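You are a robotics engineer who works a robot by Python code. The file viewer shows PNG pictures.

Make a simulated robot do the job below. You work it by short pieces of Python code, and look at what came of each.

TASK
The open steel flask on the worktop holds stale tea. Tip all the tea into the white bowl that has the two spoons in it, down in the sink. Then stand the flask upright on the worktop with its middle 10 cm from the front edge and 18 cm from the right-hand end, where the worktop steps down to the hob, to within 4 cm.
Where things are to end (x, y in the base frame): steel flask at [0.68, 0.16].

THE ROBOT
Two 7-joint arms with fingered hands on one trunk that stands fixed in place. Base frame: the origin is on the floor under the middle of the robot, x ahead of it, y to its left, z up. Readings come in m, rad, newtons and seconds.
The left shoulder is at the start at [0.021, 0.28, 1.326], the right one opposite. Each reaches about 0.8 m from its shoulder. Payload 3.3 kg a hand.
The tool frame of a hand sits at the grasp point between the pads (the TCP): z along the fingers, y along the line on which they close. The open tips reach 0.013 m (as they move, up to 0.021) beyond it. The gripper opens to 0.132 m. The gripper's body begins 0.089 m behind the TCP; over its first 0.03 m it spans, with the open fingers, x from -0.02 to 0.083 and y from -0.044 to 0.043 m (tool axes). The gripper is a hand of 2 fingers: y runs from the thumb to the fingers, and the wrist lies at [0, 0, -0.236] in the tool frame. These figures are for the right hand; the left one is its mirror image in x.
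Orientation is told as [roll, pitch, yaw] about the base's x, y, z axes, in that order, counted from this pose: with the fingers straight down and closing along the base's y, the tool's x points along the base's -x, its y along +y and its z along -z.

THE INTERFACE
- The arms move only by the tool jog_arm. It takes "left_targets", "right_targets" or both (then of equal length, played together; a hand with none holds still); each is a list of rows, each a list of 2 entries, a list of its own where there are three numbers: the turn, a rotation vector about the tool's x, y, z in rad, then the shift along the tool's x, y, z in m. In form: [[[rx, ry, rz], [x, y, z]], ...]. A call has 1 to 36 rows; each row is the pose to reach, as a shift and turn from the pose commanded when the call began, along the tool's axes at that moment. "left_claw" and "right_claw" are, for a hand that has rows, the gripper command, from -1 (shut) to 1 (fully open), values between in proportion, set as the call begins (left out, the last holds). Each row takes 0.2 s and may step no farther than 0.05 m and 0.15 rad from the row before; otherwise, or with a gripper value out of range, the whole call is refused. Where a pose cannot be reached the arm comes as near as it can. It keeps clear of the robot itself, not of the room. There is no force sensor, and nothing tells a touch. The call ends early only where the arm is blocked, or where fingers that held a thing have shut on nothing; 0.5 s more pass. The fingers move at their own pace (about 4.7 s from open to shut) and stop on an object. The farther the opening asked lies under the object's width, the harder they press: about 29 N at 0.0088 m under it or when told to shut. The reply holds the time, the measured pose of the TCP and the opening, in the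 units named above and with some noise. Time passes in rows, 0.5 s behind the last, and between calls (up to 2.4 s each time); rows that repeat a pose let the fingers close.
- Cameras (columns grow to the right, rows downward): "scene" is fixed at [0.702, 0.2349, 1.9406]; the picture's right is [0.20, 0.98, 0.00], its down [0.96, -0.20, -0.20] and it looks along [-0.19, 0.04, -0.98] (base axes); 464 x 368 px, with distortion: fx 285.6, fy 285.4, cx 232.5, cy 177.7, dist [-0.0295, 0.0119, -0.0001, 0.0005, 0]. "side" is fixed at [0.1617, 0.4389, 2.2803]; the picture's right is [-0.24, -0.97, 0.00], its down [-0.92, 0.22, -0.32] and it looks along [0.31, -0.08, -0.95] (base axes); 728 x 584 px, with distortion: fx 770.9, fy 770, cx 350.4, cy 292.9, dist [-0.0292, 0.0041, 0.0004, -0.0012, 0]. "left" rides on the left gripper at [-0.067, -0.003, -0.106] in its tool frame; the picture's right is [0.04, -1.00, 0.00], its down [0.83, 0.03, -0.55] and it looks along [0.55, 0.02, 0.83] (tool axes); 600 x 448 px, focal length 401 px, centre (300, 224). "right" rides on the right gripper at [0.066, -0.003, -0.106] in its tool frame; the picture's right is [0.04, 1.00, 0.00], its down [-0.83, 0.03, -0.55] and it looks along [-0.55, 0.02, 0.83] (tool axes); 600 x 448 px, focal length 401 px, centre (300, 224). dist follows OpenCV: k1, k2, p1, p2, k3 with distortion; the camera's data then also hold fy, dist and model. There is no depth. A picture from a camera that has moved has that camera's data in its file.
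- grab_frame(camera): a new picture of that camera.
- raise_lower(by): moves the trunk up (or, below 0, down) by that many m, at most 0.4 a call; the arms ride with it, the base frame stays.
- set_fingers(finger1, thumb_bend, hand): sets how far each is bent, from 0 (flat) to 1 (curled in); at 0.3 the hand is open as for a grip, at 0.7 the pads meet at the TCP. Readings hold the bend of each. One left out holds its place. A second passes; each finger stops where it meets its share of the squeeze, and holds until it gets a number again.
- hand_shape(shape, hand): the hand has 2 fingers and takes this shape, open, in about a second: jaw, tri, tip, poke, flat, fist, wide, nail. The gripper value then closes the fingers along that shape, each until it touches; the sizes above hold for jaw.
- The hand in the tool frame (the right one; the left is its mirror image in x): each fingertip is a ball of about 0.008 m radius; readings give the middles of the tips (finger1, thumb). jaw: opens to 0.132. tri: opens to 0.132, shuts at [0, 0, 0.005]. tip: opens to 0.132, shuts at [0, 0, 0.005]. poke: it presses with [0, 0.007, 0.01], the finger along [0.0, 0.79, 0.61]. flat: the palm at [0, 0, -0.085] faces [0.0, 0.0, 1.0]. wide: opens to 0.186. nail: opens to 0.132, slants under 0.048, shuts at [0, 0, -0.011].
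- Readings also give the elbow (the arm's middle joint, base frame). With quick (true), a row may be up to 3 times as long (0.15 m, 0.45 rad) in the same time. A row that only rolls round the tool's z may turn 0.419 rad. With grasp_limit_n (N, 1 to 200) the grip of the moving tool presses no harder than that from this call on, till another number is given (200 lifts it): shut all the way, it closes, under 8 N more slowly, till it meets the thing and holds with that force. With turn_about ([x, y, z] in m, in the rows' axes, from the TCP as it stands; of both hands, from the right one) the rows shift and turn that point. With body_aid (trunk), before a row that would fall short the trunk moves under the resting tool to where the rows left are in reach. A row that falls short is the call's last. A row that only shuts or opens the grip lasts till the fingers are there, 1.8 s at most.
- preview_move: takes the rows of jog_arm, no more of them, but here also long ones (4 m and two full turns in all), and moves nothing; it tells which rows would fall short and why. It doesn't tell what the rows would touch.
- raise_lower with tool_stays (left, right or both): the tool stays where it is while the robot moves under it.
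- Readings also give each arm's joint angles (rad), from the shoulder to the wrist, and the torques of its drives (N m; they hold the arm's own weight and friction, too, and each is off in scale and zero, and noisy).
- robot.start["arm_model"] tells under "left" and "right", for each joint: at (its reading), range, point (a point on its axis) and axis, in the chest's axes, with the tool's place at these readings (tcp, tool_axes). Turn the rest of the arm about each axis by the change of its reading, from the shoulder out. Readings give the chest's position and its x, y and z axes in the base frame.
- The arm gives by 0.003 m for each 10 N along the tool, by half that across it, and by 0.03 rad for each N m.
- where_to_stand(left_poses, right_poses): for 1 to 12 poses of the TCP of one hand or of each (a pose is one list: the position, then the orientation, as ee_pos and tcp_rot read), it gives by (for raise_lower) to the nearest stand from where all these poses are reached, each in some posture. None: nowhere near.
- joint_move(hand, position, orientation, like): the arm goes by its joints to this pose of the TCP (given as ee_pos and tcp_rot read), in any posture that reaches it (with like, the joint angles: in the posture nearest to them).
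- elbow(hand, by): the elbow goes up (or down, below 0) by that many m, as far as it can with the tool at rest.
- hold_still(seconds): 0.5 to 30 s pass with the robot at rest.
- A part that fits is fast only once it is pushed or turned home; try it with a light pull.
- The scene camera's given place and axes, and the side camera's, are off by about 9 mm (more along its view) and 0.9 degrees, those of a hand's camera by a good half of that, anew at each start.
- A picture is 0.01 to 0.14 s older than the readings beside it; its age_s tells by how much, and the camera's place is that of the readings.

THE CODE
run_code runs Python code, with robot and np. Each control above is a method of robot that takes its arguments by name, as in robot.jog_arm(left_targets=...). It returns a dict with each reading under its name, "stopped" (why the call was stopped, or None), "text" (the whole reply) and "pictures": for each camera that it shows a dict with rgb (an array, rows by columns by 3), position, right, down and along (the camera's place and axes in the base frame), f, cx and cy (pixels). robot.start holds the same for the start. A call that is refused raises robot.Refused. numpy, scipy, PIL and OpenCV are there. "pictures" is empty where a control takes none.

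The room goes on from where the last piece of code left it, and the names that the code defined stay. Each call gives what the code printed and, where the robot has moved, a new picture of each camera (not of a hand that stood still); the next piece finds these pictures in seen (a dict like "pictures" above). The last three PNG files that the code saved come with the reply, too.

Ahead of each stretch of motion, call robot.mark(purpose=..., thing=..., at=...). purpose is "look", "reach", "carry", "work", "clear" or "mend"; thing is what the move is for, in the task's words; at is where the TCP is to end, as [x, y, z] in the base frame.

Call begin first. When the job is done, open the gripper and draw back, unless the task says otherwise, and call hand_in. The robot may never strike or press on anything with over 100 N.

Request:
begin()

```text
The code runs in /workdir/runs/start0.
time_s: 0.0
left_ee_pos: [0.308, 0.3589, 1.1468]
left_tcp_rot: [-0.003, 0.001, 0.001]
left_width: 0.1318
left_shape: jaw
left_bend: [0.3, 0.3]
left_fingertips: [[-0.0002, 0.0739, 0.0051], [-0.0002, -0.0748, 0.0047]]
left_joint angles: [-0.461, 2.347, 0.59, 2.196, -1.117, 0.52, -1.988]
left_joint torques: [8.44, 5.41, 3.87, -3.09, 0.03, 0.02, 0.05]
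left_elbow: [0.1382, 0.4763, 1.5069]
right_ee_pos: [0.2828, 0.0026, 1.1067]
right_tcp_rot: [-0.002, 0.0, 0.0]
right_width: 0.1321
right_shape: jaw
right_bend: [0.3, 0.3]
right_fingertips: [[0.0, 0.0742, 0.005], [0.0003, -0.0738, 0.0054]]
right_joint angles: [2.128, -0.171, -1.792, 1.766, -1.145, 0.469, 1.977]
right_joint torques: [10.64, 4.02, 3.23, -1.99, -0.08, 0.03, 0.06]
right_elbow: [0.2654, -0.2073, 1.4663]
trunk travel left (down, up): [-0.607, 0.154]
chest position: [0.0049, 0.0021, 1.3235]
chest axes: [[1.0, 0.0, -0.0074], [0.0, 1.0, -0.0019], [0.0074, 0.0019, 1.0]]
at 0 s; pictures: scene, right, left, side
```

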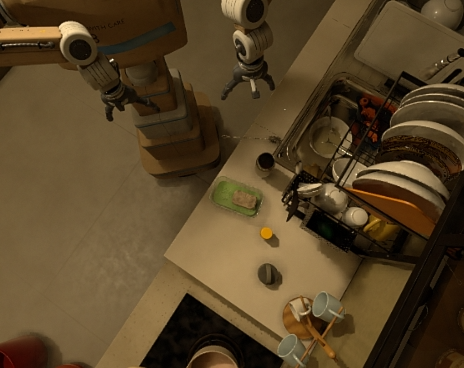

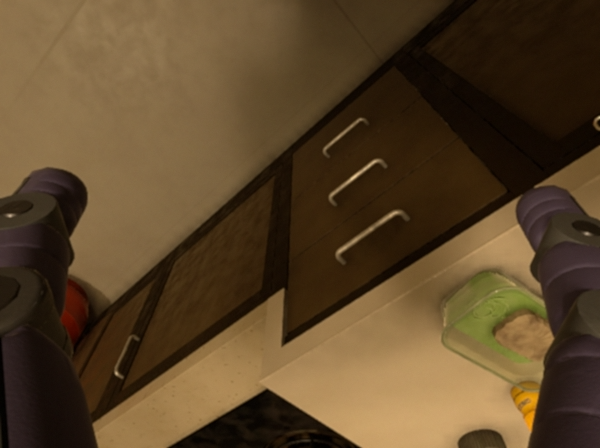

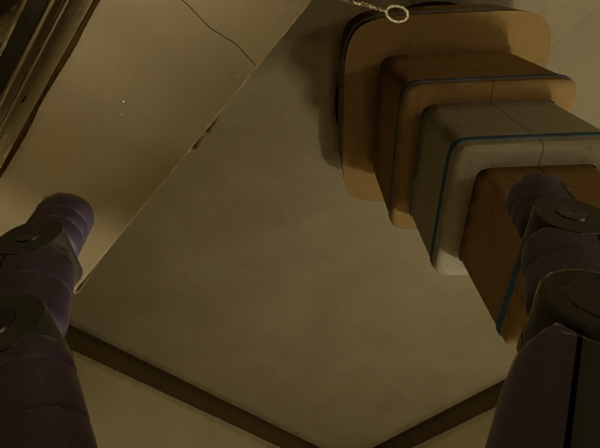

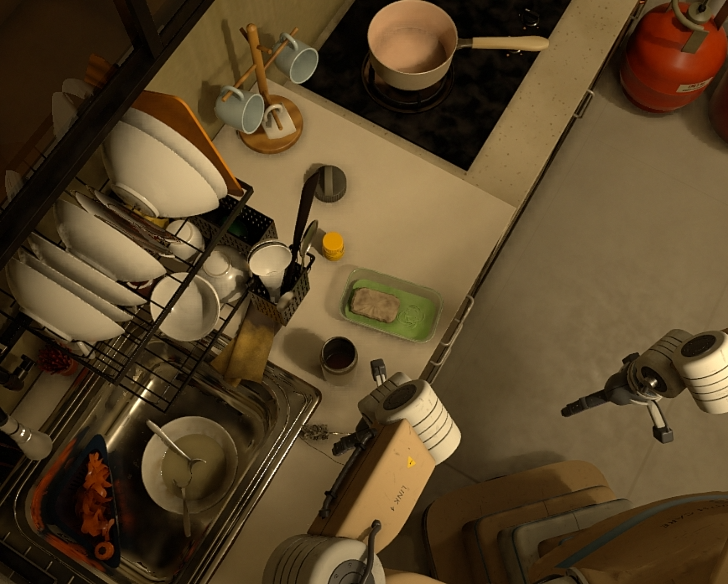

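```python
import cv2, json
from PIL import Image
st=robot.start
print(st.keys())
for k,p in st['pictures'].items():
    print(k,{a:(b if a!='rgb' else b.shape) for a,b in p.items()})
print(st['arm_model'])
def crop(p,box,s,name,gain=1.0,grid=None):
    im=p['rgb'] if isinstance(p,dict) else p
    x0,y0,x1,y1=box
    c=im[y0:y1,x0:x1].astype(float)
    c=np.clip(255*(c/255)**(1/gain),0,255).astype(np.uint8)
    c=cv2.resize(c,None,fx=s,fy=s,interpolation=cv2.INTER_CUBIC)
    if grid:
        for x in range((x0//grid+1)*grid,x1,grid):
            X=int((x-x0+.5)*s); cv2.line(c,(X,0),(X,10),(0,255,255),1); cv2.putText(c,str(x),(X-12,22),0,0.4,(0,255,255),1)
        for y in range((y0//grid+1)*grid,y1,grid):
            Y=int((y-y0+.5)*s); cv2.line(c,(0,Y),(10,Y),(0,255,255),1); cv2.putText(c,str(y),(12,Y+4),0,0.4,(0,255,255),1)
    Image.fromarray(c).save(name)
P=st['pictures']
crop(P['side'],(260,280,420,440),6,'a.png',1.5,10)
crop(P['scene'],(220,100,380,230),6,'b.png',1.5,10)
crop(P['side'],(0,300,340,584),3,'c.png',1.5,20)
```

```text
dict_keys(['stopped', 'text', 'time_s', 'left_ee_pos', 'left_tcp_rot', 'left_width', 'left_shape', 'left_bend', 'left_fingertips', 'left_joint angles', 'left_joint torques', 'left_elbow', 'right_ee_pos', 'right_tcp_rot', 'right_width', 'right_shape', 'right_bend', 'right_fingertips', 'right_joint angles', 'right_joint torques', 'right_elbow', 'trunk travel left (down, up)', 'chest position', 'chest axes', 'pictures', 'arm_model'])
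scene {'position': array([0.702 , 0.2349, 1.9406]), 'right': array([0.2015, 0.9795, 0.    ]), 'down': array([ 0.9605, -0.1976, -0.1957]), 'along': array([-0.1917,  0.0394, -0.9807]), 'f': 285.6, 'cx': 232.5, 'cy': 177.7, 'fy': 285.4, 'dist': array([-0.0295,  0.0119, -0.0001,  0.0005,  0.    ]), 'model': 'radial', 'age_s': 0.017, 'rgb': (368, 464, 3)}
right {'position': array([ 2.1780e-01, -5.0000e-04,  1.2126e+00]), 'right': array([-4.080e-02,  9.991e-01,  2.000e-04]), 'down': array([0.8328, 0.0339, 0.5525]), 'along': array([ 0.5521,  0.0227, -0.8335]), 'f': 400.6, 'cx': 300.0, 'cy': 224.0, 'age_s': 0.038, 'rgb': (448, 600, 3)}
left {'position': array([0.3744, 0.3567, 1.2518]), 'right': array([-4.290e-02, -9.991e-01,  6.000e-04]), 'down': array([-0.8313,  0.036 ,  0.5548]), 'along': array([-0.5543,  0.0234, -0.832 ]), 'f': 400.6, 'cx': 300.0, 'cy': 224.0, 'age_s': 0.016, 'rgb': (448, 600, 3)}
side {'position': array([0.1617, 0.4389, 2.2803]), 'right': array([-0.2352, -0.9719,  0.    ]), 'down': array([-0.9198,  0.2226, -0.3232]), 'along': array([ 0.3142, -0.076 , -0.9463]), 'f': 770.9, 'cx': 350.4, 'cy': 292.9, 'fy': 770.0, 'dist': array([-0.0292,  0.0041,  0.0004, -0.0012,  0.    ]), 'model': 'radial', 'age_s': 0.018, 'rgb': (584, 728, 3)}
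{'left': {'at': [-0.46007, 2.34729, 0.59062, 2.19528, -1.11753, 0.51958, -1.98723], 'range': [[-1.15192, 2.96706], [-0.40143, 2.56563], [-2.56563, 2.56563], [0.03491, 2.51327], [-1.46608, 1.46608], [-2.00713, 2.00713], [-3.00197, 3.00197]], 'point': [[0.016, 0.2117, 0.0013], [0.016, 0.2777, 0.0015], [0.043, 0.34, 0.0565], [0.1321, 0.4741, 0.1846], [0.2665, 0.3389, 0.1242], [0.2992, 0.3533, 0.0631], [0.2997, 0.3534, 0.0081]], 'axis': [[0.0, -1.0, -0.0019], [0.8973, 0.0008, -0.4414], [-0.3093, -0.7122, -0.6301], [0.2381, 0.5835, -0.7764], [-0.7892, -0.3497, -0.5049], [-0.4047, 0.9145, -0.0008], [-0.0092, -0.0032, 1.0]], 'slides': [False, False, False, False, False, False, False], 'tcp': [0.3014, 0.354, -0.1732], 'tool_axes': [[-1.0, -0.0001, -0.0092], [-0.0002, 1.0, 0.0032], [0.0092, 0.0032, -1.0]]}, 'right': {'at': [2.12738, -0.17157, -1.79193, 1.7654, -1.14406, 0.46914, 1.97798], 'range': [[-1.15192, 2.96706], [-0.40143, 2.56563], [-2.56563, 2.56563], [0.03491, 2.51327], [-1.46608, 1.46608], [-2.00713, 2.00713], [-3.00197, 3.00197]], 'point': [[0.016, -0.2166, 0.0005], [0.016, -0.2827, 0.0004], [0.0889, -0.2679, 0.0461], [0.2584, -0.206, 0.1451], [0.2447, -0.0157, 0.0852], [0.2747, -0.0028, 0.0224], [0.2752, -0.0027, -0.0326]], 'axis': [[0.0, -1.0, -0.0019], [0.5309, 0.0016, -0.8474], [0.835, 0.1698, 0.5234], [-0.5497, 0.2145, 0.8073], [0.8144, 0.3526, 0.4609], [-0.3967, 0.918, -0.0014], [0.0096, 0.0027, -1.0]], 'slides': [False, False, False, False, False, False, False], 'tcp': [0.2769, -0.0022, -0.214], 'tool_axes': [[-1.0, -0.0007, -0.0096], [-0.0007, 1.0, 0.0027], [0.0096, 0.0027, -1.0]]}}
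at 0 s; pictures: a.png, b.png, c.png
```

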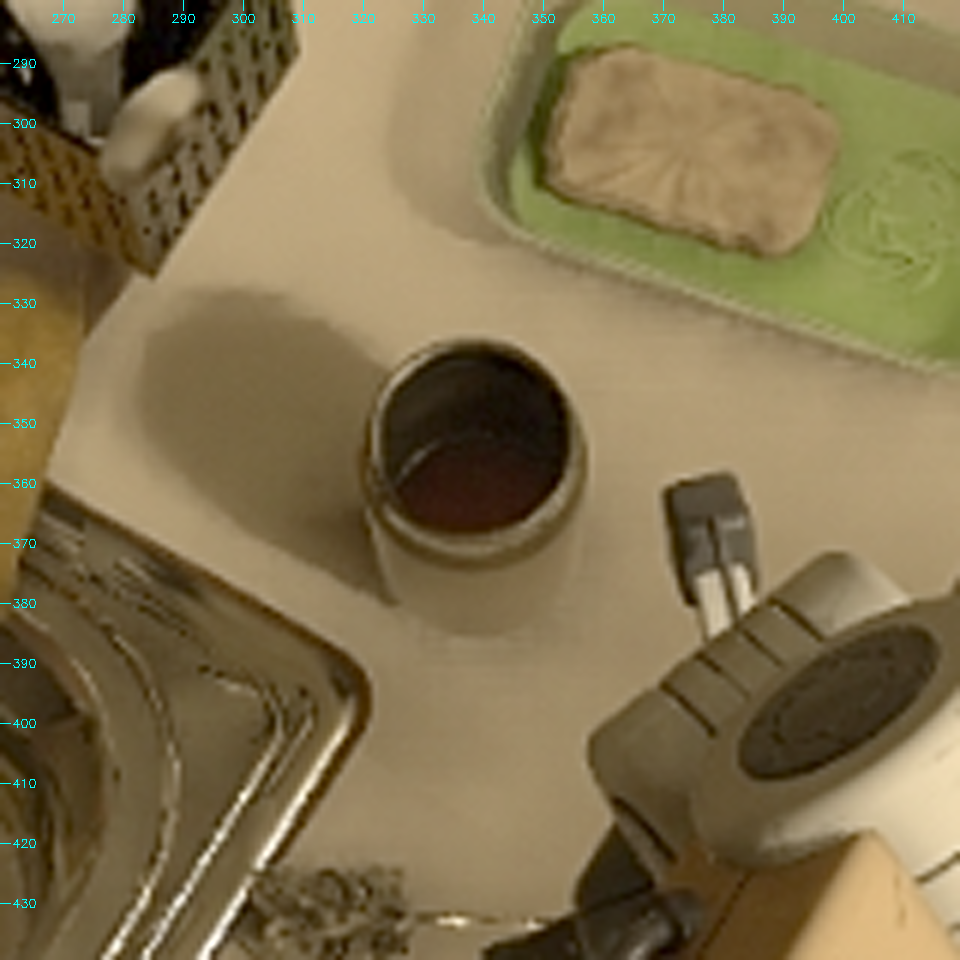

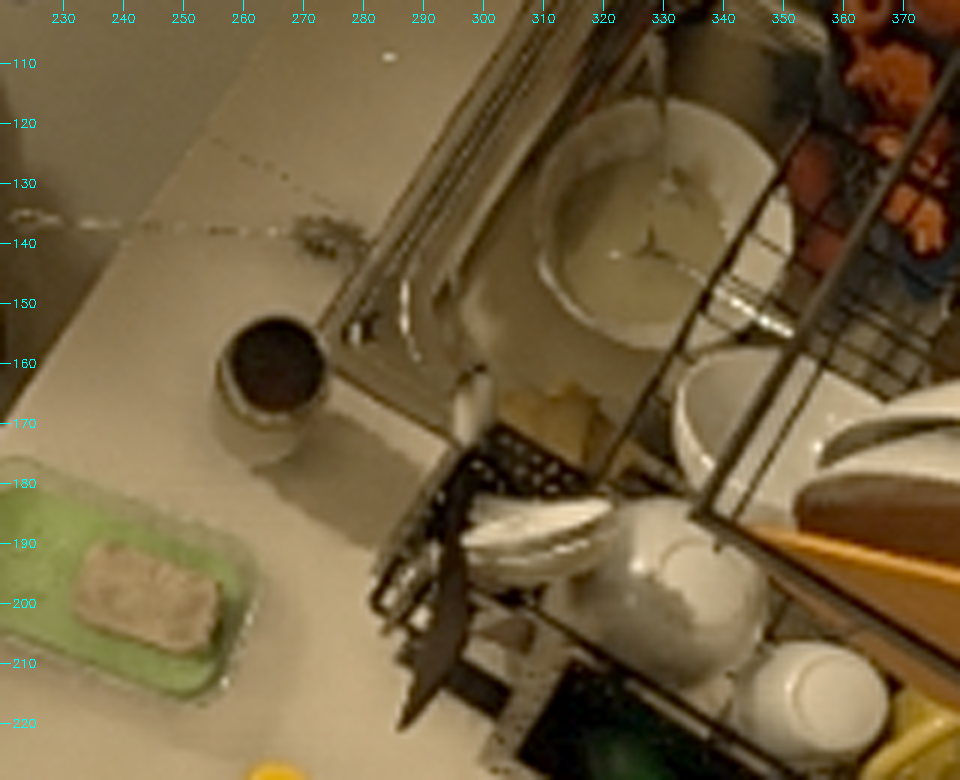

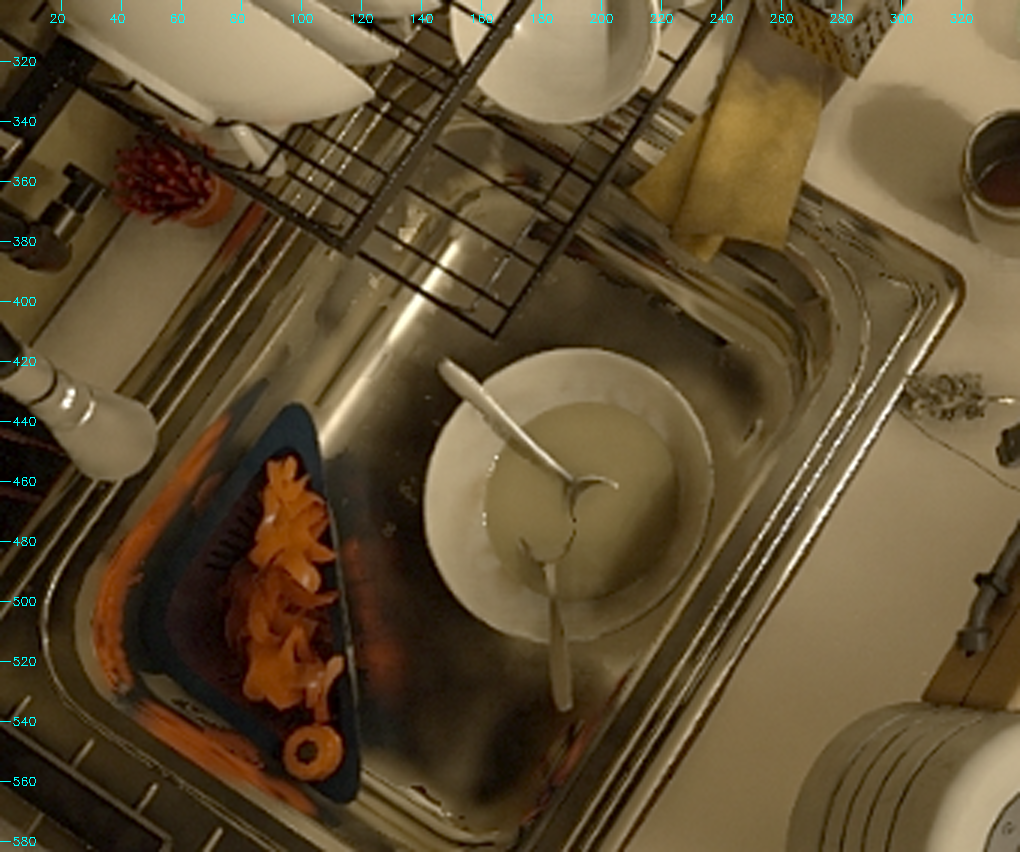

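```python
def avg(cam,n=6):
    ps=[robot.grab_frame(camera=cam)['pictures'][cam] for i in range(n)]
    p=dict(ps[-1]); p['rgb']=np.mean([q['rgb'].astype(float) for q in ps],0).round().astype(np.uint8)
    for k in ['position','right','down','along']:
        p[k]=np.mean([q[k] for q in ps],0)
    return p
P0={c:avg(c) for c in ['scene','side','left','right']}
def K(p): return np.array([[p['f'],0,p['cx']],[0,p.get('fy',p['f']),p['cy']],[0,0,1.]])
def Rc(p): return np.array([p['right'],p['down'],p['along']]).T
def ray(p,uv):
    d=np.array(p.get('dist',np.zeros(5)),float)
    q=cv2.undistortPoints(np.array([[uv]],float),K(p),d)[0,0]
    v=Rc(p)@np.array([q[0],q[1],1.]); return np.array(p['position']),v/np.linalg.norm(v)
def onz(p,uv,z):
    o,v=ray(p,uv); return o+v*(z-o[2])/v[2]
def proj(p,X):
    X=np.atleast_2d(np.array(X,float)); Y=(X-p['position'])@Rc(p)
    d=np.array(p.get('dist',np.zeros(5)),float)
    return cv2.projectPoints(Y,np.zeros(3),np.zeros(3),K(p),d)[0][:,0]
def tri(*obs):
    A=np.zeros((3,3));b=np.zeros(3);rs=[]
    for p,uv in obs:
        o,v=ray(p,uv);M=np.eye(3)-np.outer(v,v);A+=M;b+=M@o;rs.append((o,M))
    X=np.linalg.solve(A,b); return X,[np.linalg.norm(M@(X-o)) for o,M in rs]
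np.set_printoptions(precision=4,suppress=True)
crop(P0['scene'],(140,150,380,368),4,'a.png',1.4,20)
crop(P0['side'],(200,0,560,360),3,'b.png',1.4,20)
crop(P0['right'],(200,150,600,448),3,'c.png',1.4,20)
```

```text
at 0 s; pictures: a.png, b.png, c.png
```

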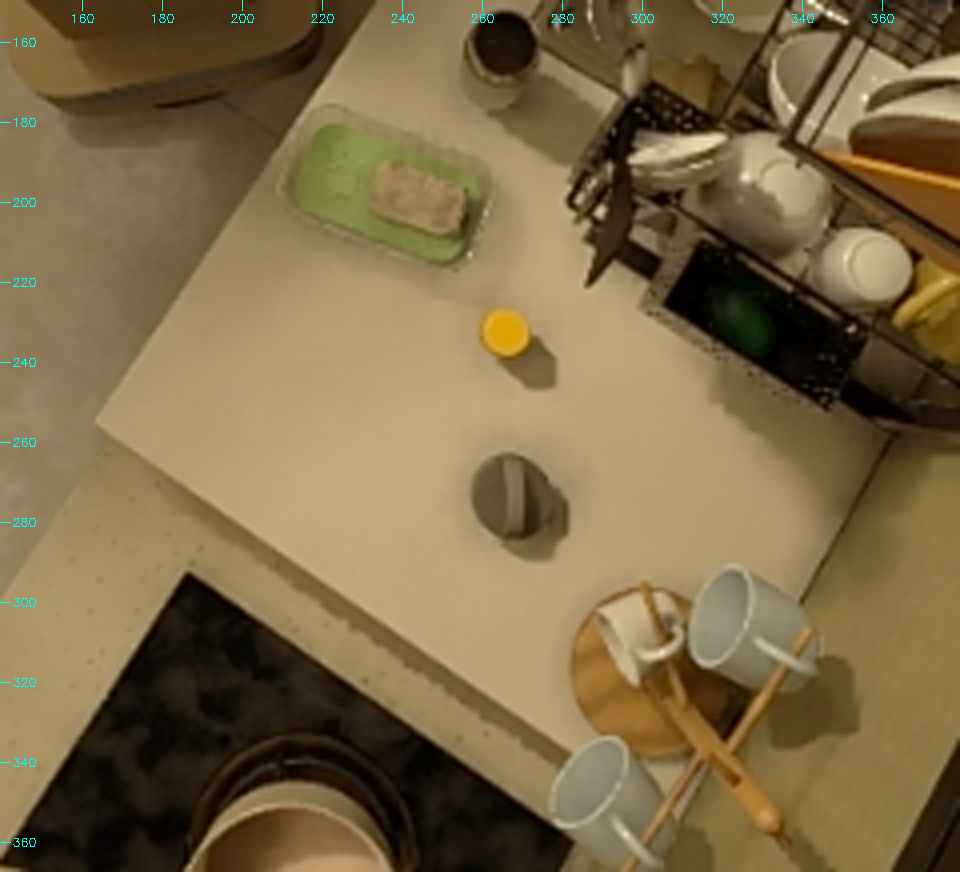

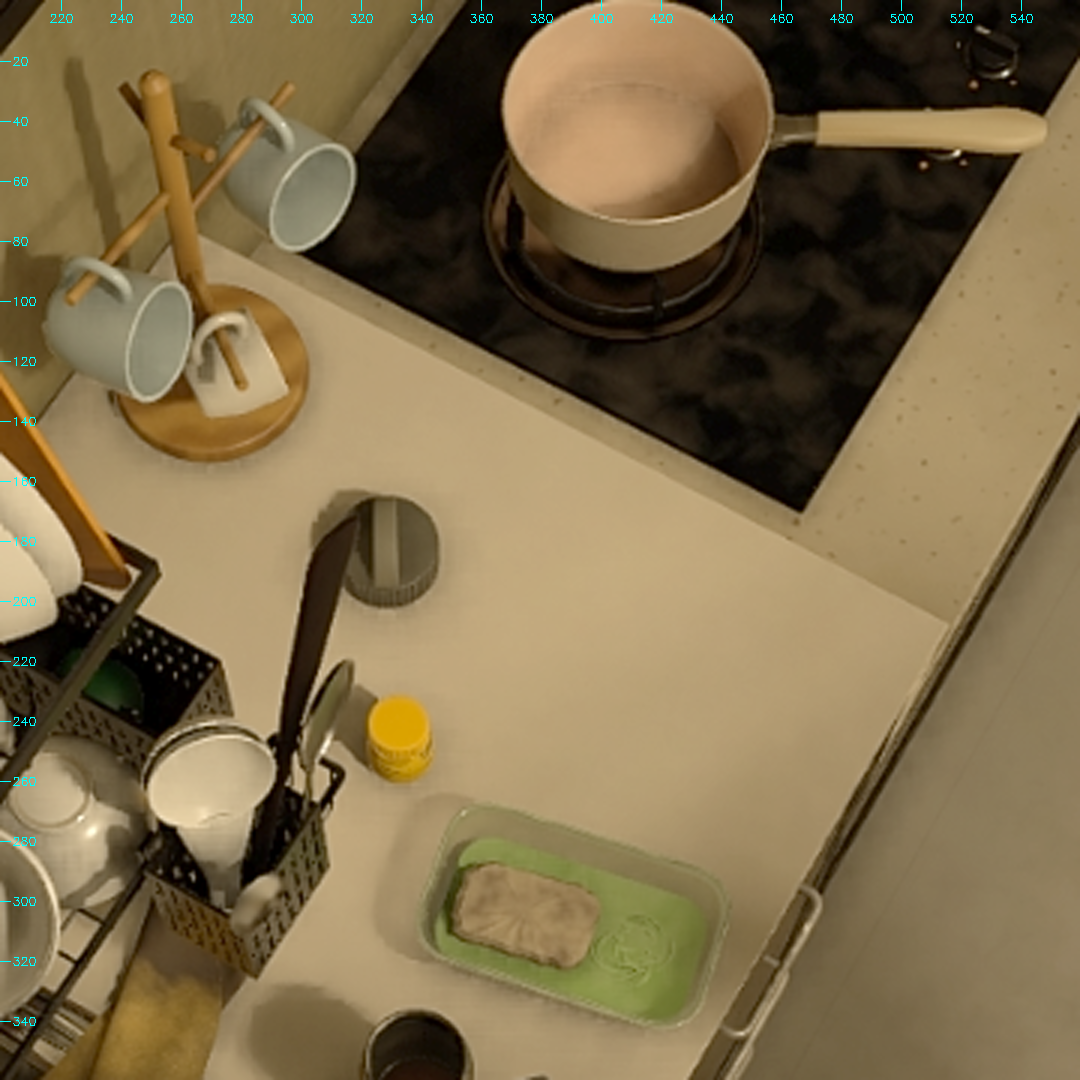

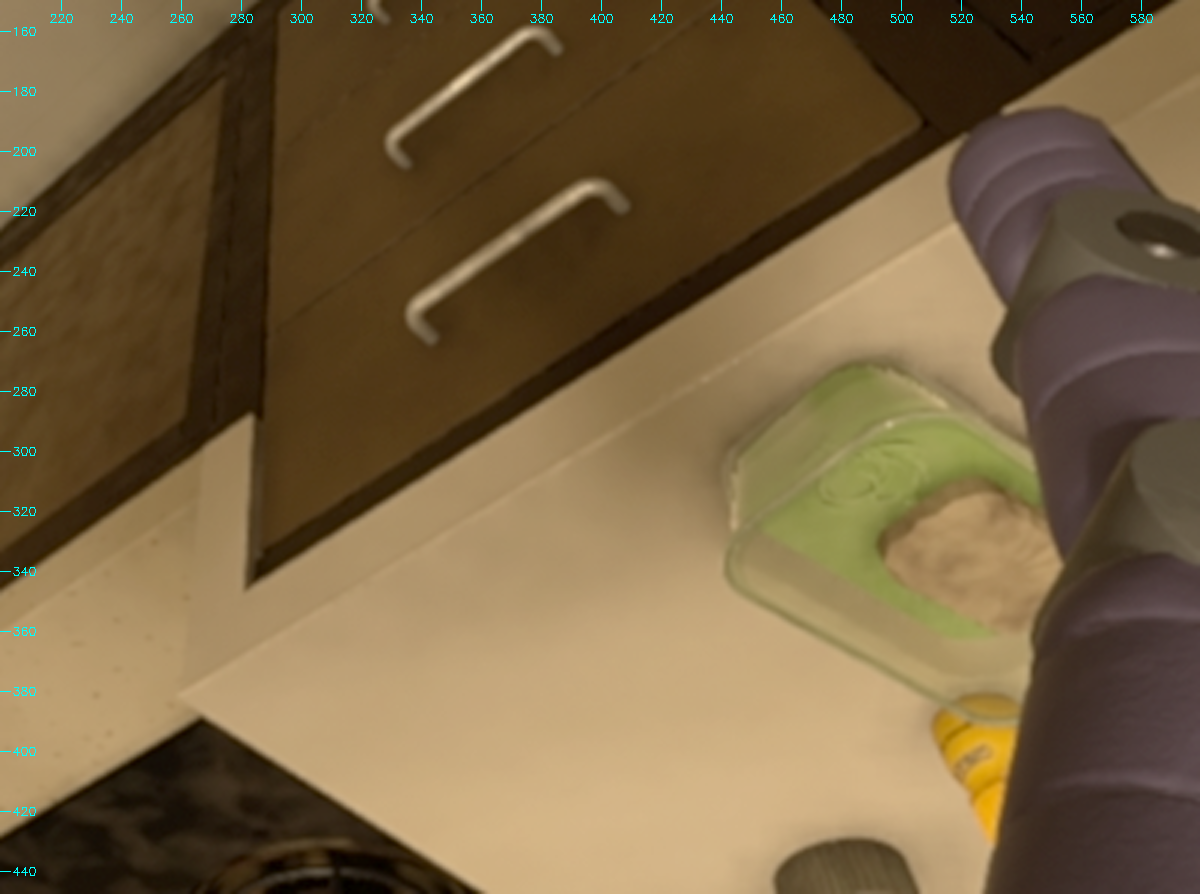

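```python
from scipy.spatial.transform import Rotation as Rot
R0=np.diag([-1.,1,-1])
def Rof(rpy): return Rot.from_euler('xyz',rpy).as_matrix()@R0
def rpyof(R): return Rot.from_matrix(R@R0.T).as_euler('xyz')
L={'corner':dict(scene=(163.5,255.0),side=(515.8,207.5),right=(259.5,380.8)),
'hob':dict(scene=(186.5,292.25),side=(466.8,170.5),right=(266.8,388.8)),
'cap':dict(scene=(266,232.5),side=(332.5,240.5)),
'flask':dict(scene=(265.5,160.2),side=(338.6,352.7)),
'bowl':dict(scene=(330,136.6),side=(189,464.5)),
'brush':dict(scene=(274.5,139),side=(314,432)),
'rackc':dict(scene=(354.5,119.5),side=(164.5,411.5)),
'loop':dict(scene=(223.5,135.7),left=(397,14)),
'racktop':dict(scene=(335.5,185.3),side=(252,189.5)),
'tree':dict(scene=(331.5,353.5),side=(251,28)),
}
for k,o in L.items():
    print(k,*tri(*[(P0[c],uv) for c,uv in o.items()]))
tips={}
for h in ['left','right']:
    R=Rof(st[h+'_tcp_rot']);p=np.array(st[h+'_ee_pos'])
    tips[h]=[p+R@np.array(t) for t in st[h+'_fingertips']]
    for c in ['scene','side']:
        print(h,c,proj(P0[c],tips[h]))
crop(P0['scene'],(80,40,300,140),5,'a.png',1.6,10)
crop(P0['side'],(320,330,700,470),3,'b.png',1.6,20)
crop(P0['scene'],(260,0,464,260),4,'c.png',1.6,20)
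```

```text
corner [ 0.7265 -0.0367  0.8598] [np.float64(0.008456219686526297), np.float64(0.008839108037330637), np.float64(0.0028463169115999676)]
hob [ 0.8884 -0.0091  0.7523] [np.float64(0.0205969810786537), np.float64(0.006247803945344297), np.float64(0.026787060073972704)]
cap [0.7162 0.3442 0.9452] [np.float64(0.0049276085619420805), np.float64(0.004927608561942088)]
flask [0.4837 0.3868 1.0192] [np.float64(0.005239631250470837), np.float64(0.005239631250470805)]
bowl [0.3921 0.6999 0.8246] [np.float64(0.008269616978979826), np.float64(0.008269616978980085)]
brush [0.382  0.4581 0.9039] [np.float64(0.0058426785027772075), np.float64(0.005842678502777185)]
rackc [0.4336 0.6702 1.1123] [np.float64(0.005726256860675644), np.float64(0.005726256860675688)]
loop [0.3308 0.2784 0.8928] [np.float64(0.0032369388967605577), np.float64(0.003236938896760628)]
racktop [0.6444 0.4614 1.3546] [np.float64(0.004695160435785037), np.float64(0.004695160435784983)]
tree [1.0193 0.406  1.2029] [np.float64(0.0030981476991019776), np.float64(0.003098147699101706)]
left scene [[270.1125  92.0149]
 [222.1882 101.001 ]]
left side [[330.8394 451.682 ]
 [429.0628 427.4519]]
right scene [[156.5955 112.0157]
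 [110.1662 120.9952]]
right side [[560.7142 415.7186]
 [650.7067 393.3467]]
at 0 s; pictures: a.png, b.png, c.png
```

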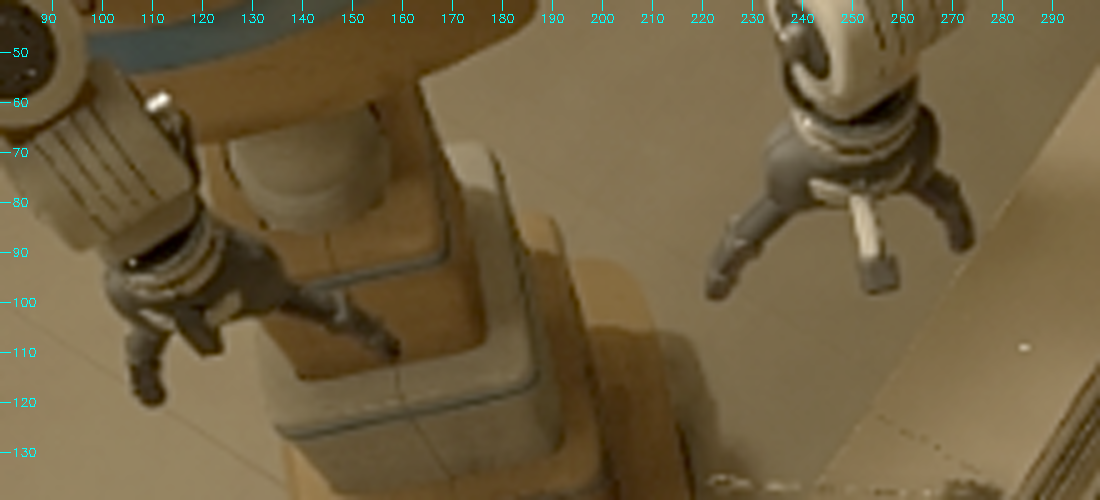

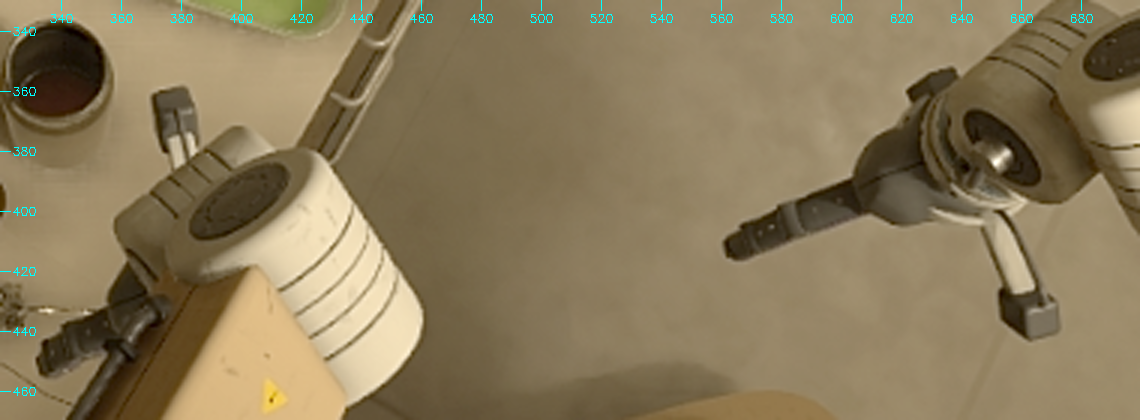

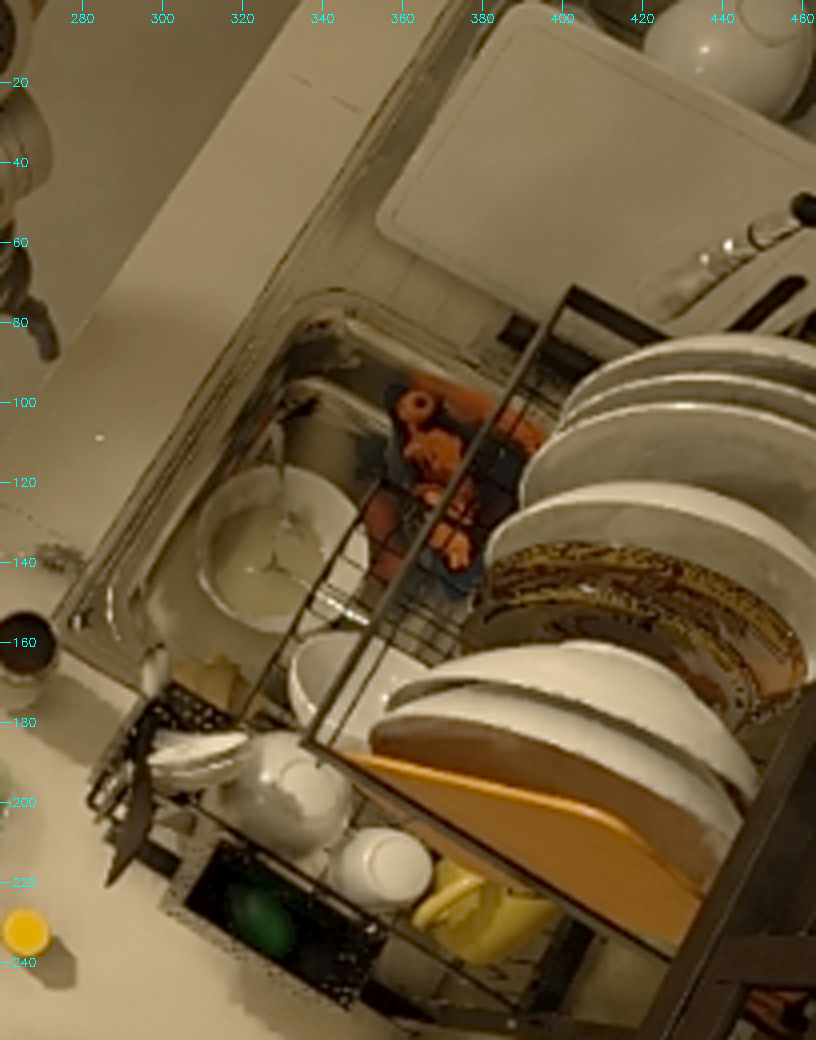

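```python
def tiles(items,name,r=14,s=12,gain=1.7,cols=4):
    ts=[]
    for p,uv in items:
        im=p['rgb']; M=np.array([[s,0,(r-uv[0])*s],[0,s,(r-uv[1])*s]],float)
        c=cv2.warpAffine(im,M,(2*r*s,2*r*s),flags=cv2.INTER_CUBIC)
        c=np.clip(255*(c/255.)**(1/gain),0,255).astype(np.uint8)
        cv2.drawMarker(c,(r*s,r*s),(0,255,255),cv2.MARKER_CROSS,10,1)
        cv2.putText(c,'%.1f,%.1f'%tuple(uv),(3,14),0,0.45,(0,255,255),1)
        ts.append(c)
    while len(ts)%cols: ts.append(np.zeros_like(ts[0]))
    Image.fromarray(np.vstack([np.hstack(ts[i:i+cols]) for i in range(0,len(ts),cols)])).save(name)
S,D=P0['scene'],P0['side']
tiles([(S,(271.8,87.2)),(S,(222.8,97)),(S,(157.3,109.3)),(S,(110,118.3)),(D,(335.5,450.5)),(D,(564.8,412)),(S,(265.5,160.2)),(D,(338.6,352.7)),(S,(363.5,100.5)),(D,(103,550)),(S,(354.5,119.5)),(D,(164.5,411.5))],'a.png',r=20,s=7)
crop(P0['left'],(0,0,600,448),2,'b.png',1.8,20)
crop(P0['right'],(0,0,600,448),2,'c.png',1.6,20)
```

```text
at 0 s; pictures: a.png, b.png, c.png
```

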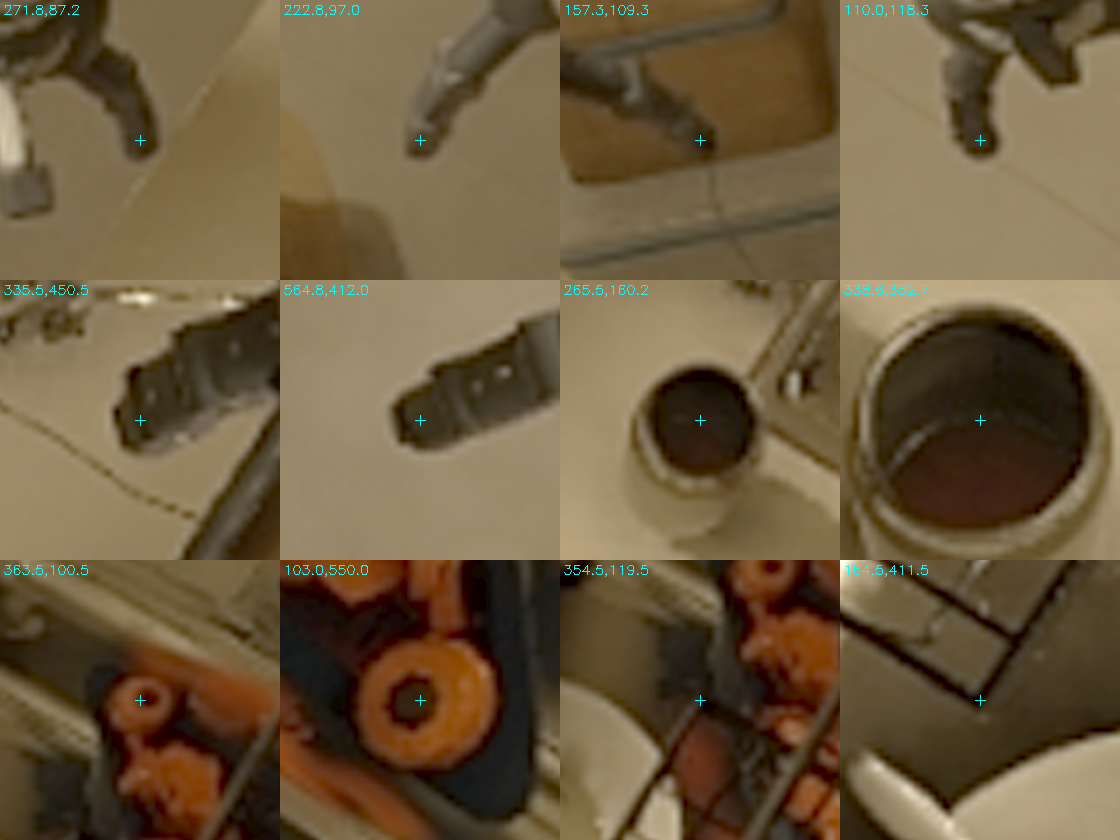

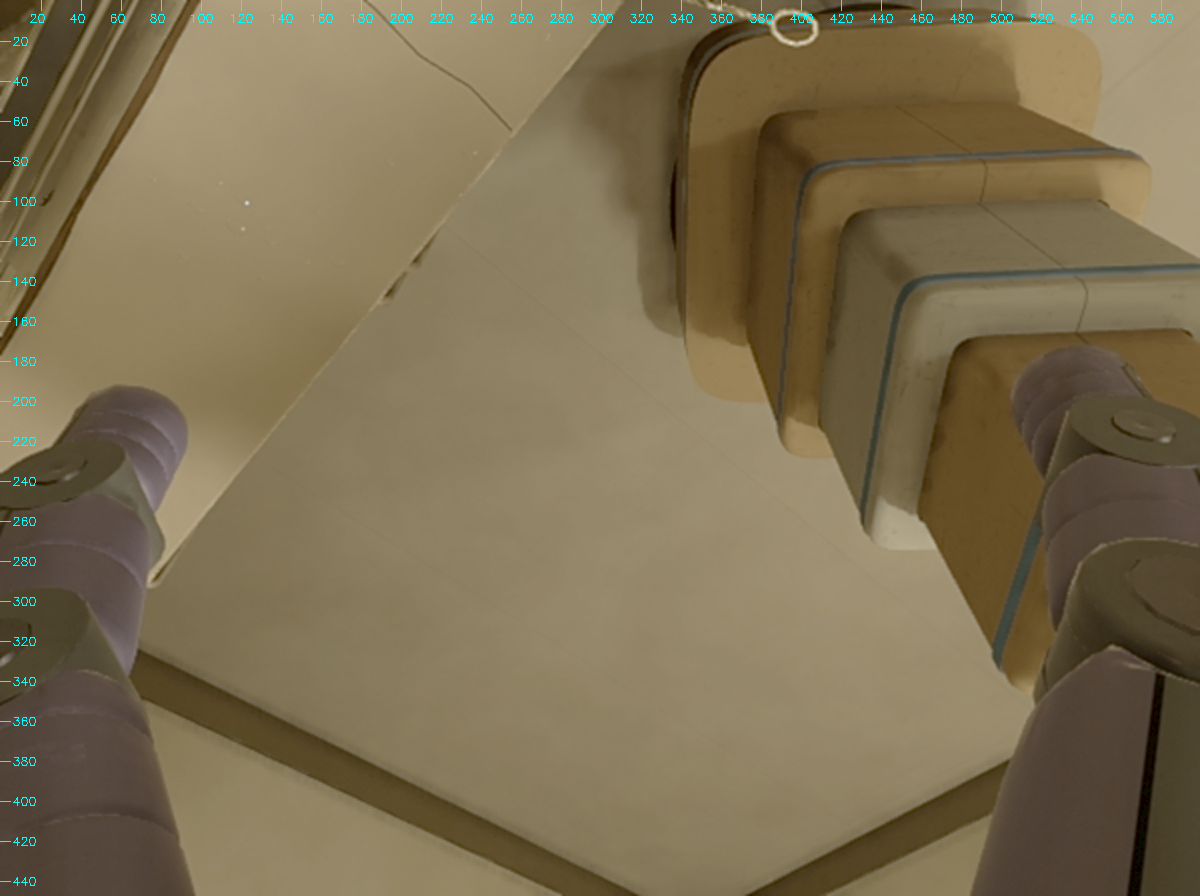

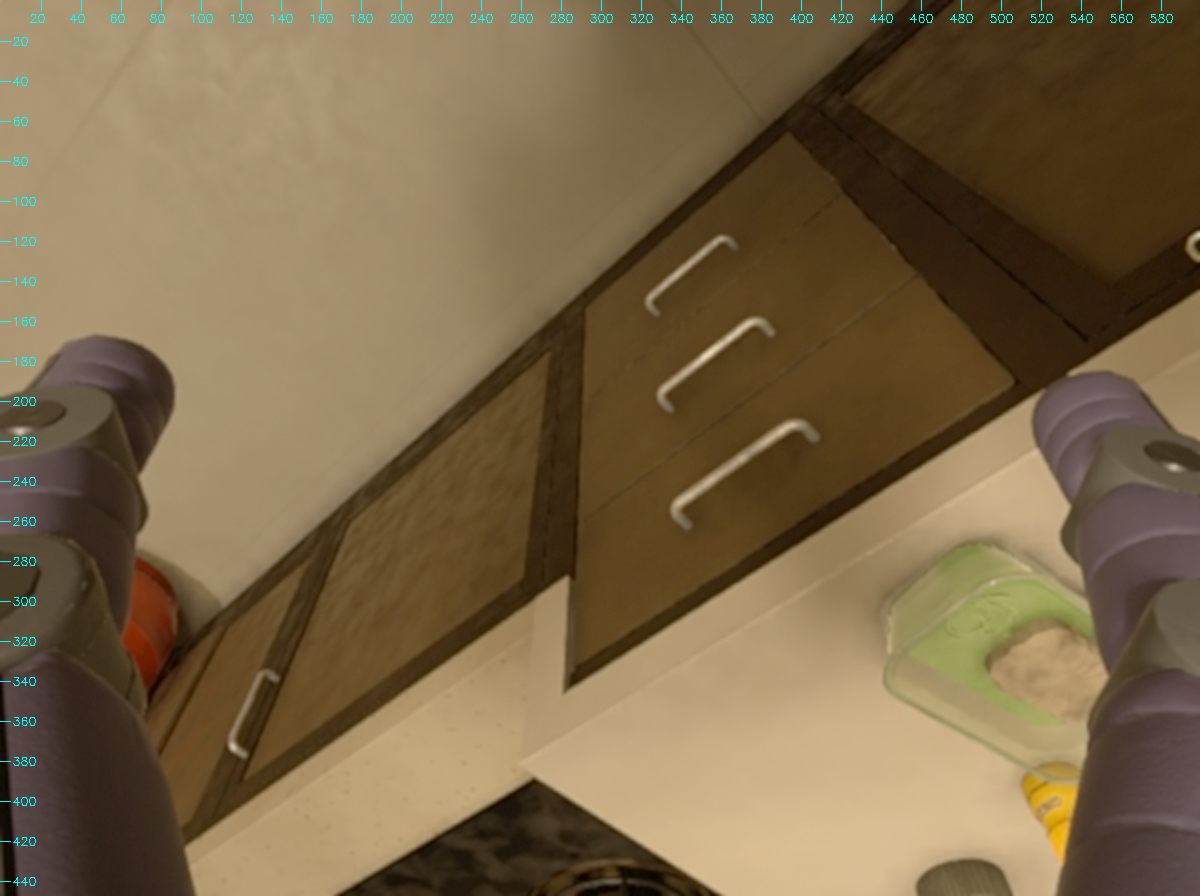

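```python
from scipy.optimize import least_squares
L.pop('hob',None)
L['hob']=dict(scene=(186.5,292.25),side=(466.8,170.5))
L['flask']=dict(scene=(265.8,160.4),side=(338.7,352.9))
L['ring']=dict(scene=(363.6,100.8),side=(103.6,550.3))
L['dot']=dict(scene=(284.3,108.9),left=(123,101))
views={c:(c,P0[c]) for c in P0}
known=[('scene',(271.8,87.6),tips['left'][0]),('scene',(222.8,97.4),tips['left'][1]),('scene',(157.3,109.6),tips['right'][0]),('scene',(109.9,118.6),tips['right'][1]),('side',(336.3,450.3),tips['left'][0]),('side',(565.5,412),tips['right'][0])]
front={'scene':[(163.5,255),(232.5,149.5),(334.5,-0.5),(259.5,109.5)],'side':[(515.8,207.5),(429.5,357.8)],'right':[(259.5,380.8),(517.8,224.2)],'left':[(310.5,-0.5),(79.5,287)]}
end={'scene':[(163.5,255),(282,337.5)],'side':[(515.8,207.5),(267.8,78.5)],'right':[(259.5,380.8),(361.2,446.8)]}
ontop=['dot','corner']
cams=['scene','side','left','right']
def corr(p,d):
    q=dict(p);R=Rc(p);q['position']=np.array(p['position'])+R@d[:3];R2=R@Rot.from_rotvec(d[3:]).as_matrix()
    q['right'],q['down'],q['along']=R2.T;return q
def BA():
    names=list(L)
    x0=np.r_[np.zeros(24),0.72,-0.04,0.88,np.radians(136),np.concatenate([tri(*[(views[c][1],uv) for c,uv in L[k].items()])[0] for k in names])]
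    def res(x):
        dd={c:x[6*i:6*i+6] for i,c in enumerate(cams)}
        Q={v:corr(p,dd[c]) for v,(c,p) in views.items()}
        r=[]
        for c in cams:
            s=1 if c in('scene','side') else .55
            r+=list(dd[c]/(s*np.array([.005,.005,.008,.009,.009,.009])))
        cx,cy,z,a=x[24:28];u=np.array([np.cos(a),np.sin(a),0]);n=np.array([u[1],-u[0],0]);C=np.array([cx,cy,z])
        for v,uv,X in known: r+=list((proj(Q[v],X)[0]-uv)/(0.6 if views[v][0]=='scene' else 1.2))
        for v,l in front.items():
            for uv in l: r.append((onz(Q[v],uv,z)-C)@n/.002)
        for v,l in end.items():
            for uv in l: r.append((onz(Q[v],uv,z)-C)@u/.002)
        for i,k in enumerate(names):
            X=x[28+3*i:31+3*i]
            for v,uv in L[k].items(): r+=list((proj(Q[v],X)[0]-uv)/(0.5 if views[v][0]=='scene' else 1))
            if k in ontop: r.append((X[2]-z)/.001)
        return np.array(r)
    s=least_squares(res,x0,loss='soft_l1',x_scale=.01)
    x=s.x;cov=np.linalg.inv(s.jac.T@s.jac);sd=np.sqrt(np.diag(cov))
    print('cost',s.cost,len(s.fun),np.abs(s.fun).max())
    dd={c:x[6*i:6*i+6] for i,c in enumerate(cams)}
    for c in cams: print(c,dd[c])
    print('top',x[24:28],sd[24:28])
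    pts={k:x[28+3*i:31+3*i] for i,k in enumerate(names)}
    for i,k in enumerate(names): print(k,pts[k],sd[28+3*i:31+3*i])
    return dd,x[24:28],pts
dd,top,pts=BA()
Q={c:corr(P0[c],dd[c]) for c in cams}
a=top[3];U=np.array([np.cos(a),np.sin(a),0]);N=np.array([U[1],-U[0],0]);C=top[:3]
print('goal',C+.18*U+.1*N,np.degrees(a))
```

```text
cost 8.917690477148847 104 1.790381657274576
scene [-0.0003  0.0001  0.0087 -0.0091 -0.0049  0.0057]
side [-0.0018 -0.0016 -0.0011 -0.0035 -0.0037  0.0091]
left [ 0.0022  0.     -0.      0.0001  0.0013  0.0032]
right [ 0.0002  0.0002 -0.0001  0.002   0.0002 -0.0017]
top [ 0.729  -0.0391  0.8543  2.3595] [0.003  0.0024 0.0046 0.0035]
corner [ 0.7288 -0.0374  0.8542] [0.0028 0.0025 0.0046]
cap [0.7256 0.344  0.9116] [0.0027 0.0022 0.0075]
flask [0.4881 0.3892 0.9877] [0.0018 0.0018 0.0057]
bowl [0.3963 0.7122 0.7797] [0.0026 0.0036 0.0082]
brush [0.3845 0.4627 0.8664] [0.002  0.0021 0.0067]
rackc [0.4383 0.6789 1.0833] [0.0021 0.0027 0.0049]
loop [0.3294 0.2712 0.8634] [0.0035 0.0021 0.0112]
racktop [0.6501 0.463  1.3392] [0.0021 0.0021 0.0045]
tree [1.0339 0.4054 1.1791] [0.005  0.003  0.0076]
hob [ 0.8955 -0.0031  0.7226] [0.005  0.004  0.0127]
ring [0.2775 0.8879 0.8019] [0.003  0.0046 0.0084]
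dot [0.2639 0.5333 0.8542] [0.0027 0.0029 0.0047]
goal [0.6717 0.1587 0.8543] 135.18909740686954
at 0 s; pictures: none, as the robot has not moved
```

```python
def un(X): X=np.array(X)-C; return np.array([X@U,X@N,X[2]+C[2]])
def W(u,n,z): return np.array([C[0],C[1],0])+u*U+n*N+np.array([0,0,z])
S,D=Q['scene'],Q['side']
for k in pts: print(k,un(pts[k]))
more={'racktopL':((402.5,71.5),(114,383)),'caddyTL':((299,170),(283,311)),'caddyTR':((282,199),(309,262)),'knife':((286,221),(319,168)),'whitehandle':((298,167),(285,300)),'spoon1':((328.5,104),(187.5,535)),'spoon2':((352,156),(147,421)),'faucet':((425,75),(37,446)),'liq':((327,142),(193,467)),'sponge':((244,198.5),(375,304.5)),'spooncenter':((327.5,141),(189,461))}
for k,(a_,b_) in more.items():
    X,e=tri((S,a_),(D,b_));print(k,X,un(X),np.round(e,3))
for k,uv in {'sinkcorner':(321,392),'sinkfront':(210,580),'sinkinner':(262,450),'sinkinner2':(195,555),'sinkright':(240,385),'tray1':(355,268),'tray2':(442,295),'tray3':(430,341),'tray4':(340,315)}.items():
    z=top[2]+(.05 if 'tray' in k else 0);print(k,onz(D,uv,z),un(onz(D,uv,z)))
def circ(c,r,n=40): t=np.linspace(0,2*np.pi,n);return np.array(c)+r*np.c_[np.cos(t),np.sin(t),0*t]
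def over(p,box,s,curves,name,gain=1.5):
    x0,y0,x1,y1=box
    c=np.clip(255*(p['rgb'][y0:y1,x0:x1]/255.)**(1/gain),0,255).astype(np.uint8)
    c=cv2.resize(c,None,fx=s,fy=s,interpolation=cv2.INTER_CUBIC)
    for cu in curves:
        q=(proj(p,cu)-[x0,y0]+.5)*s
        for t in q: cv2.circle(c,(int(t[0]),int(t[1])),1,(0,255,255),-1)
    if name: Image.fromarray(c).save(name)
    return c
F=pts['flask']
cur=[circ(F,.0265),circ(F-[0,0,.018],.0325),circ([F[0],F[1],top[2]],.0325),circ(pts['bowl'],.092)]
over(D,(130,310,380,540),4,cur,'a.png');over(S,(240,100,370,200),8,cur,'b.png')
crop(D,(180,150,360,400),4,'c.png',1.7,10)
```

```text
corner [0.0013 0.0011 0.8542]
cap [0.2724 0.2694 0.9116]
flask [0.4727 0.1341 0.9877]
bowl [0.7655 0.2985 0.7797]
brush [0.5981 0.1133 0.8664]
rackc [0.7122 0.3046 1.0833]
loop [ 0.5022 -0.0615  0.8634]
racktop [0.4099 0.3007 1.3392]
tree [0.0969 0.5302 1.1791]
hob [-0.0928  0.1429  0.7226]
ring [0.9736 0.3395 0.8019]
dot [0.7333 0.0784 0.8542]
racktopL [0.4295 0.6828 1.3439] [0.7213 0.3011 1.3439] [0. 0.]
caddyTL [0.5579 0.4659 1.0761] [0.4773 0.2377 1.0761] [0.002 0.002]
caddyTR [0.6347 0.4006 1.0615] [0.3768 0.2455 1.0615] [0.002 0.002]
knife [0.7014 0.3596 1.2576] [0.3006 0.2634 1.2576] [0.001 0.001]
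whitehandle [0.5578 0.4552 1.1237] [0.4698 0.2301 1.1237] [0.001 0.001]
spoon1 [0.2663 0.7307 0.8153] [0.8708 0.2201 0.8153] [0. 0.]
spoon2 [0.4979 0.7764 0.7852] [0.7387 0.4158 0.7852] [0.002 0.002]
faucet [0.4    0.8264 1.2309] [0.8434 0.3823 1.2309] [0. 0.]
liq [0.4003 0.7181 0.7146] [0.7669 0.3056 0.7146] [0.002 0.002]
sponge [0.5893 0.2951 0.8843] [0.3347 0.1387 0.8843] [0. 0.]
spooncenter [0.4063 0.7136 0.7464] [0.7594 0.3066 0.7464] [0.003 0.003]
sinkcorner [0.4563 0.4335 0.8543] [0.5266 0.1431 0.8543]
sinkfront [0.1796 0.698  0.8543] [0.9092 0.1358 0.8543]
sinkinner [0.3777 0.5631 0.8543] [0.6736 0.1797 0.8543]
sinkinner2 [0.2269 0.7158 0.8543] [0.8883 0.1818 0.8543]
sinkright [0.5063 0.5782 0.8543] [0.593  0.2811 0.8543]
tray1 [0.6633 0.3156 0.9043] [0.2966 0.2054 0.9043]
tray2 [0.5705 0.1699 0.9043] [0.2598 0.0366 0.9043]
tray3 [0.4897 0.2164 0.9043] [0.3499 0.0127 0.9043]
tray4 [0.5792 0.3657 0.9043] [0.3916 0.1816 0.9043]
at 0 s; pictures: a.png, b.png, c.png
```

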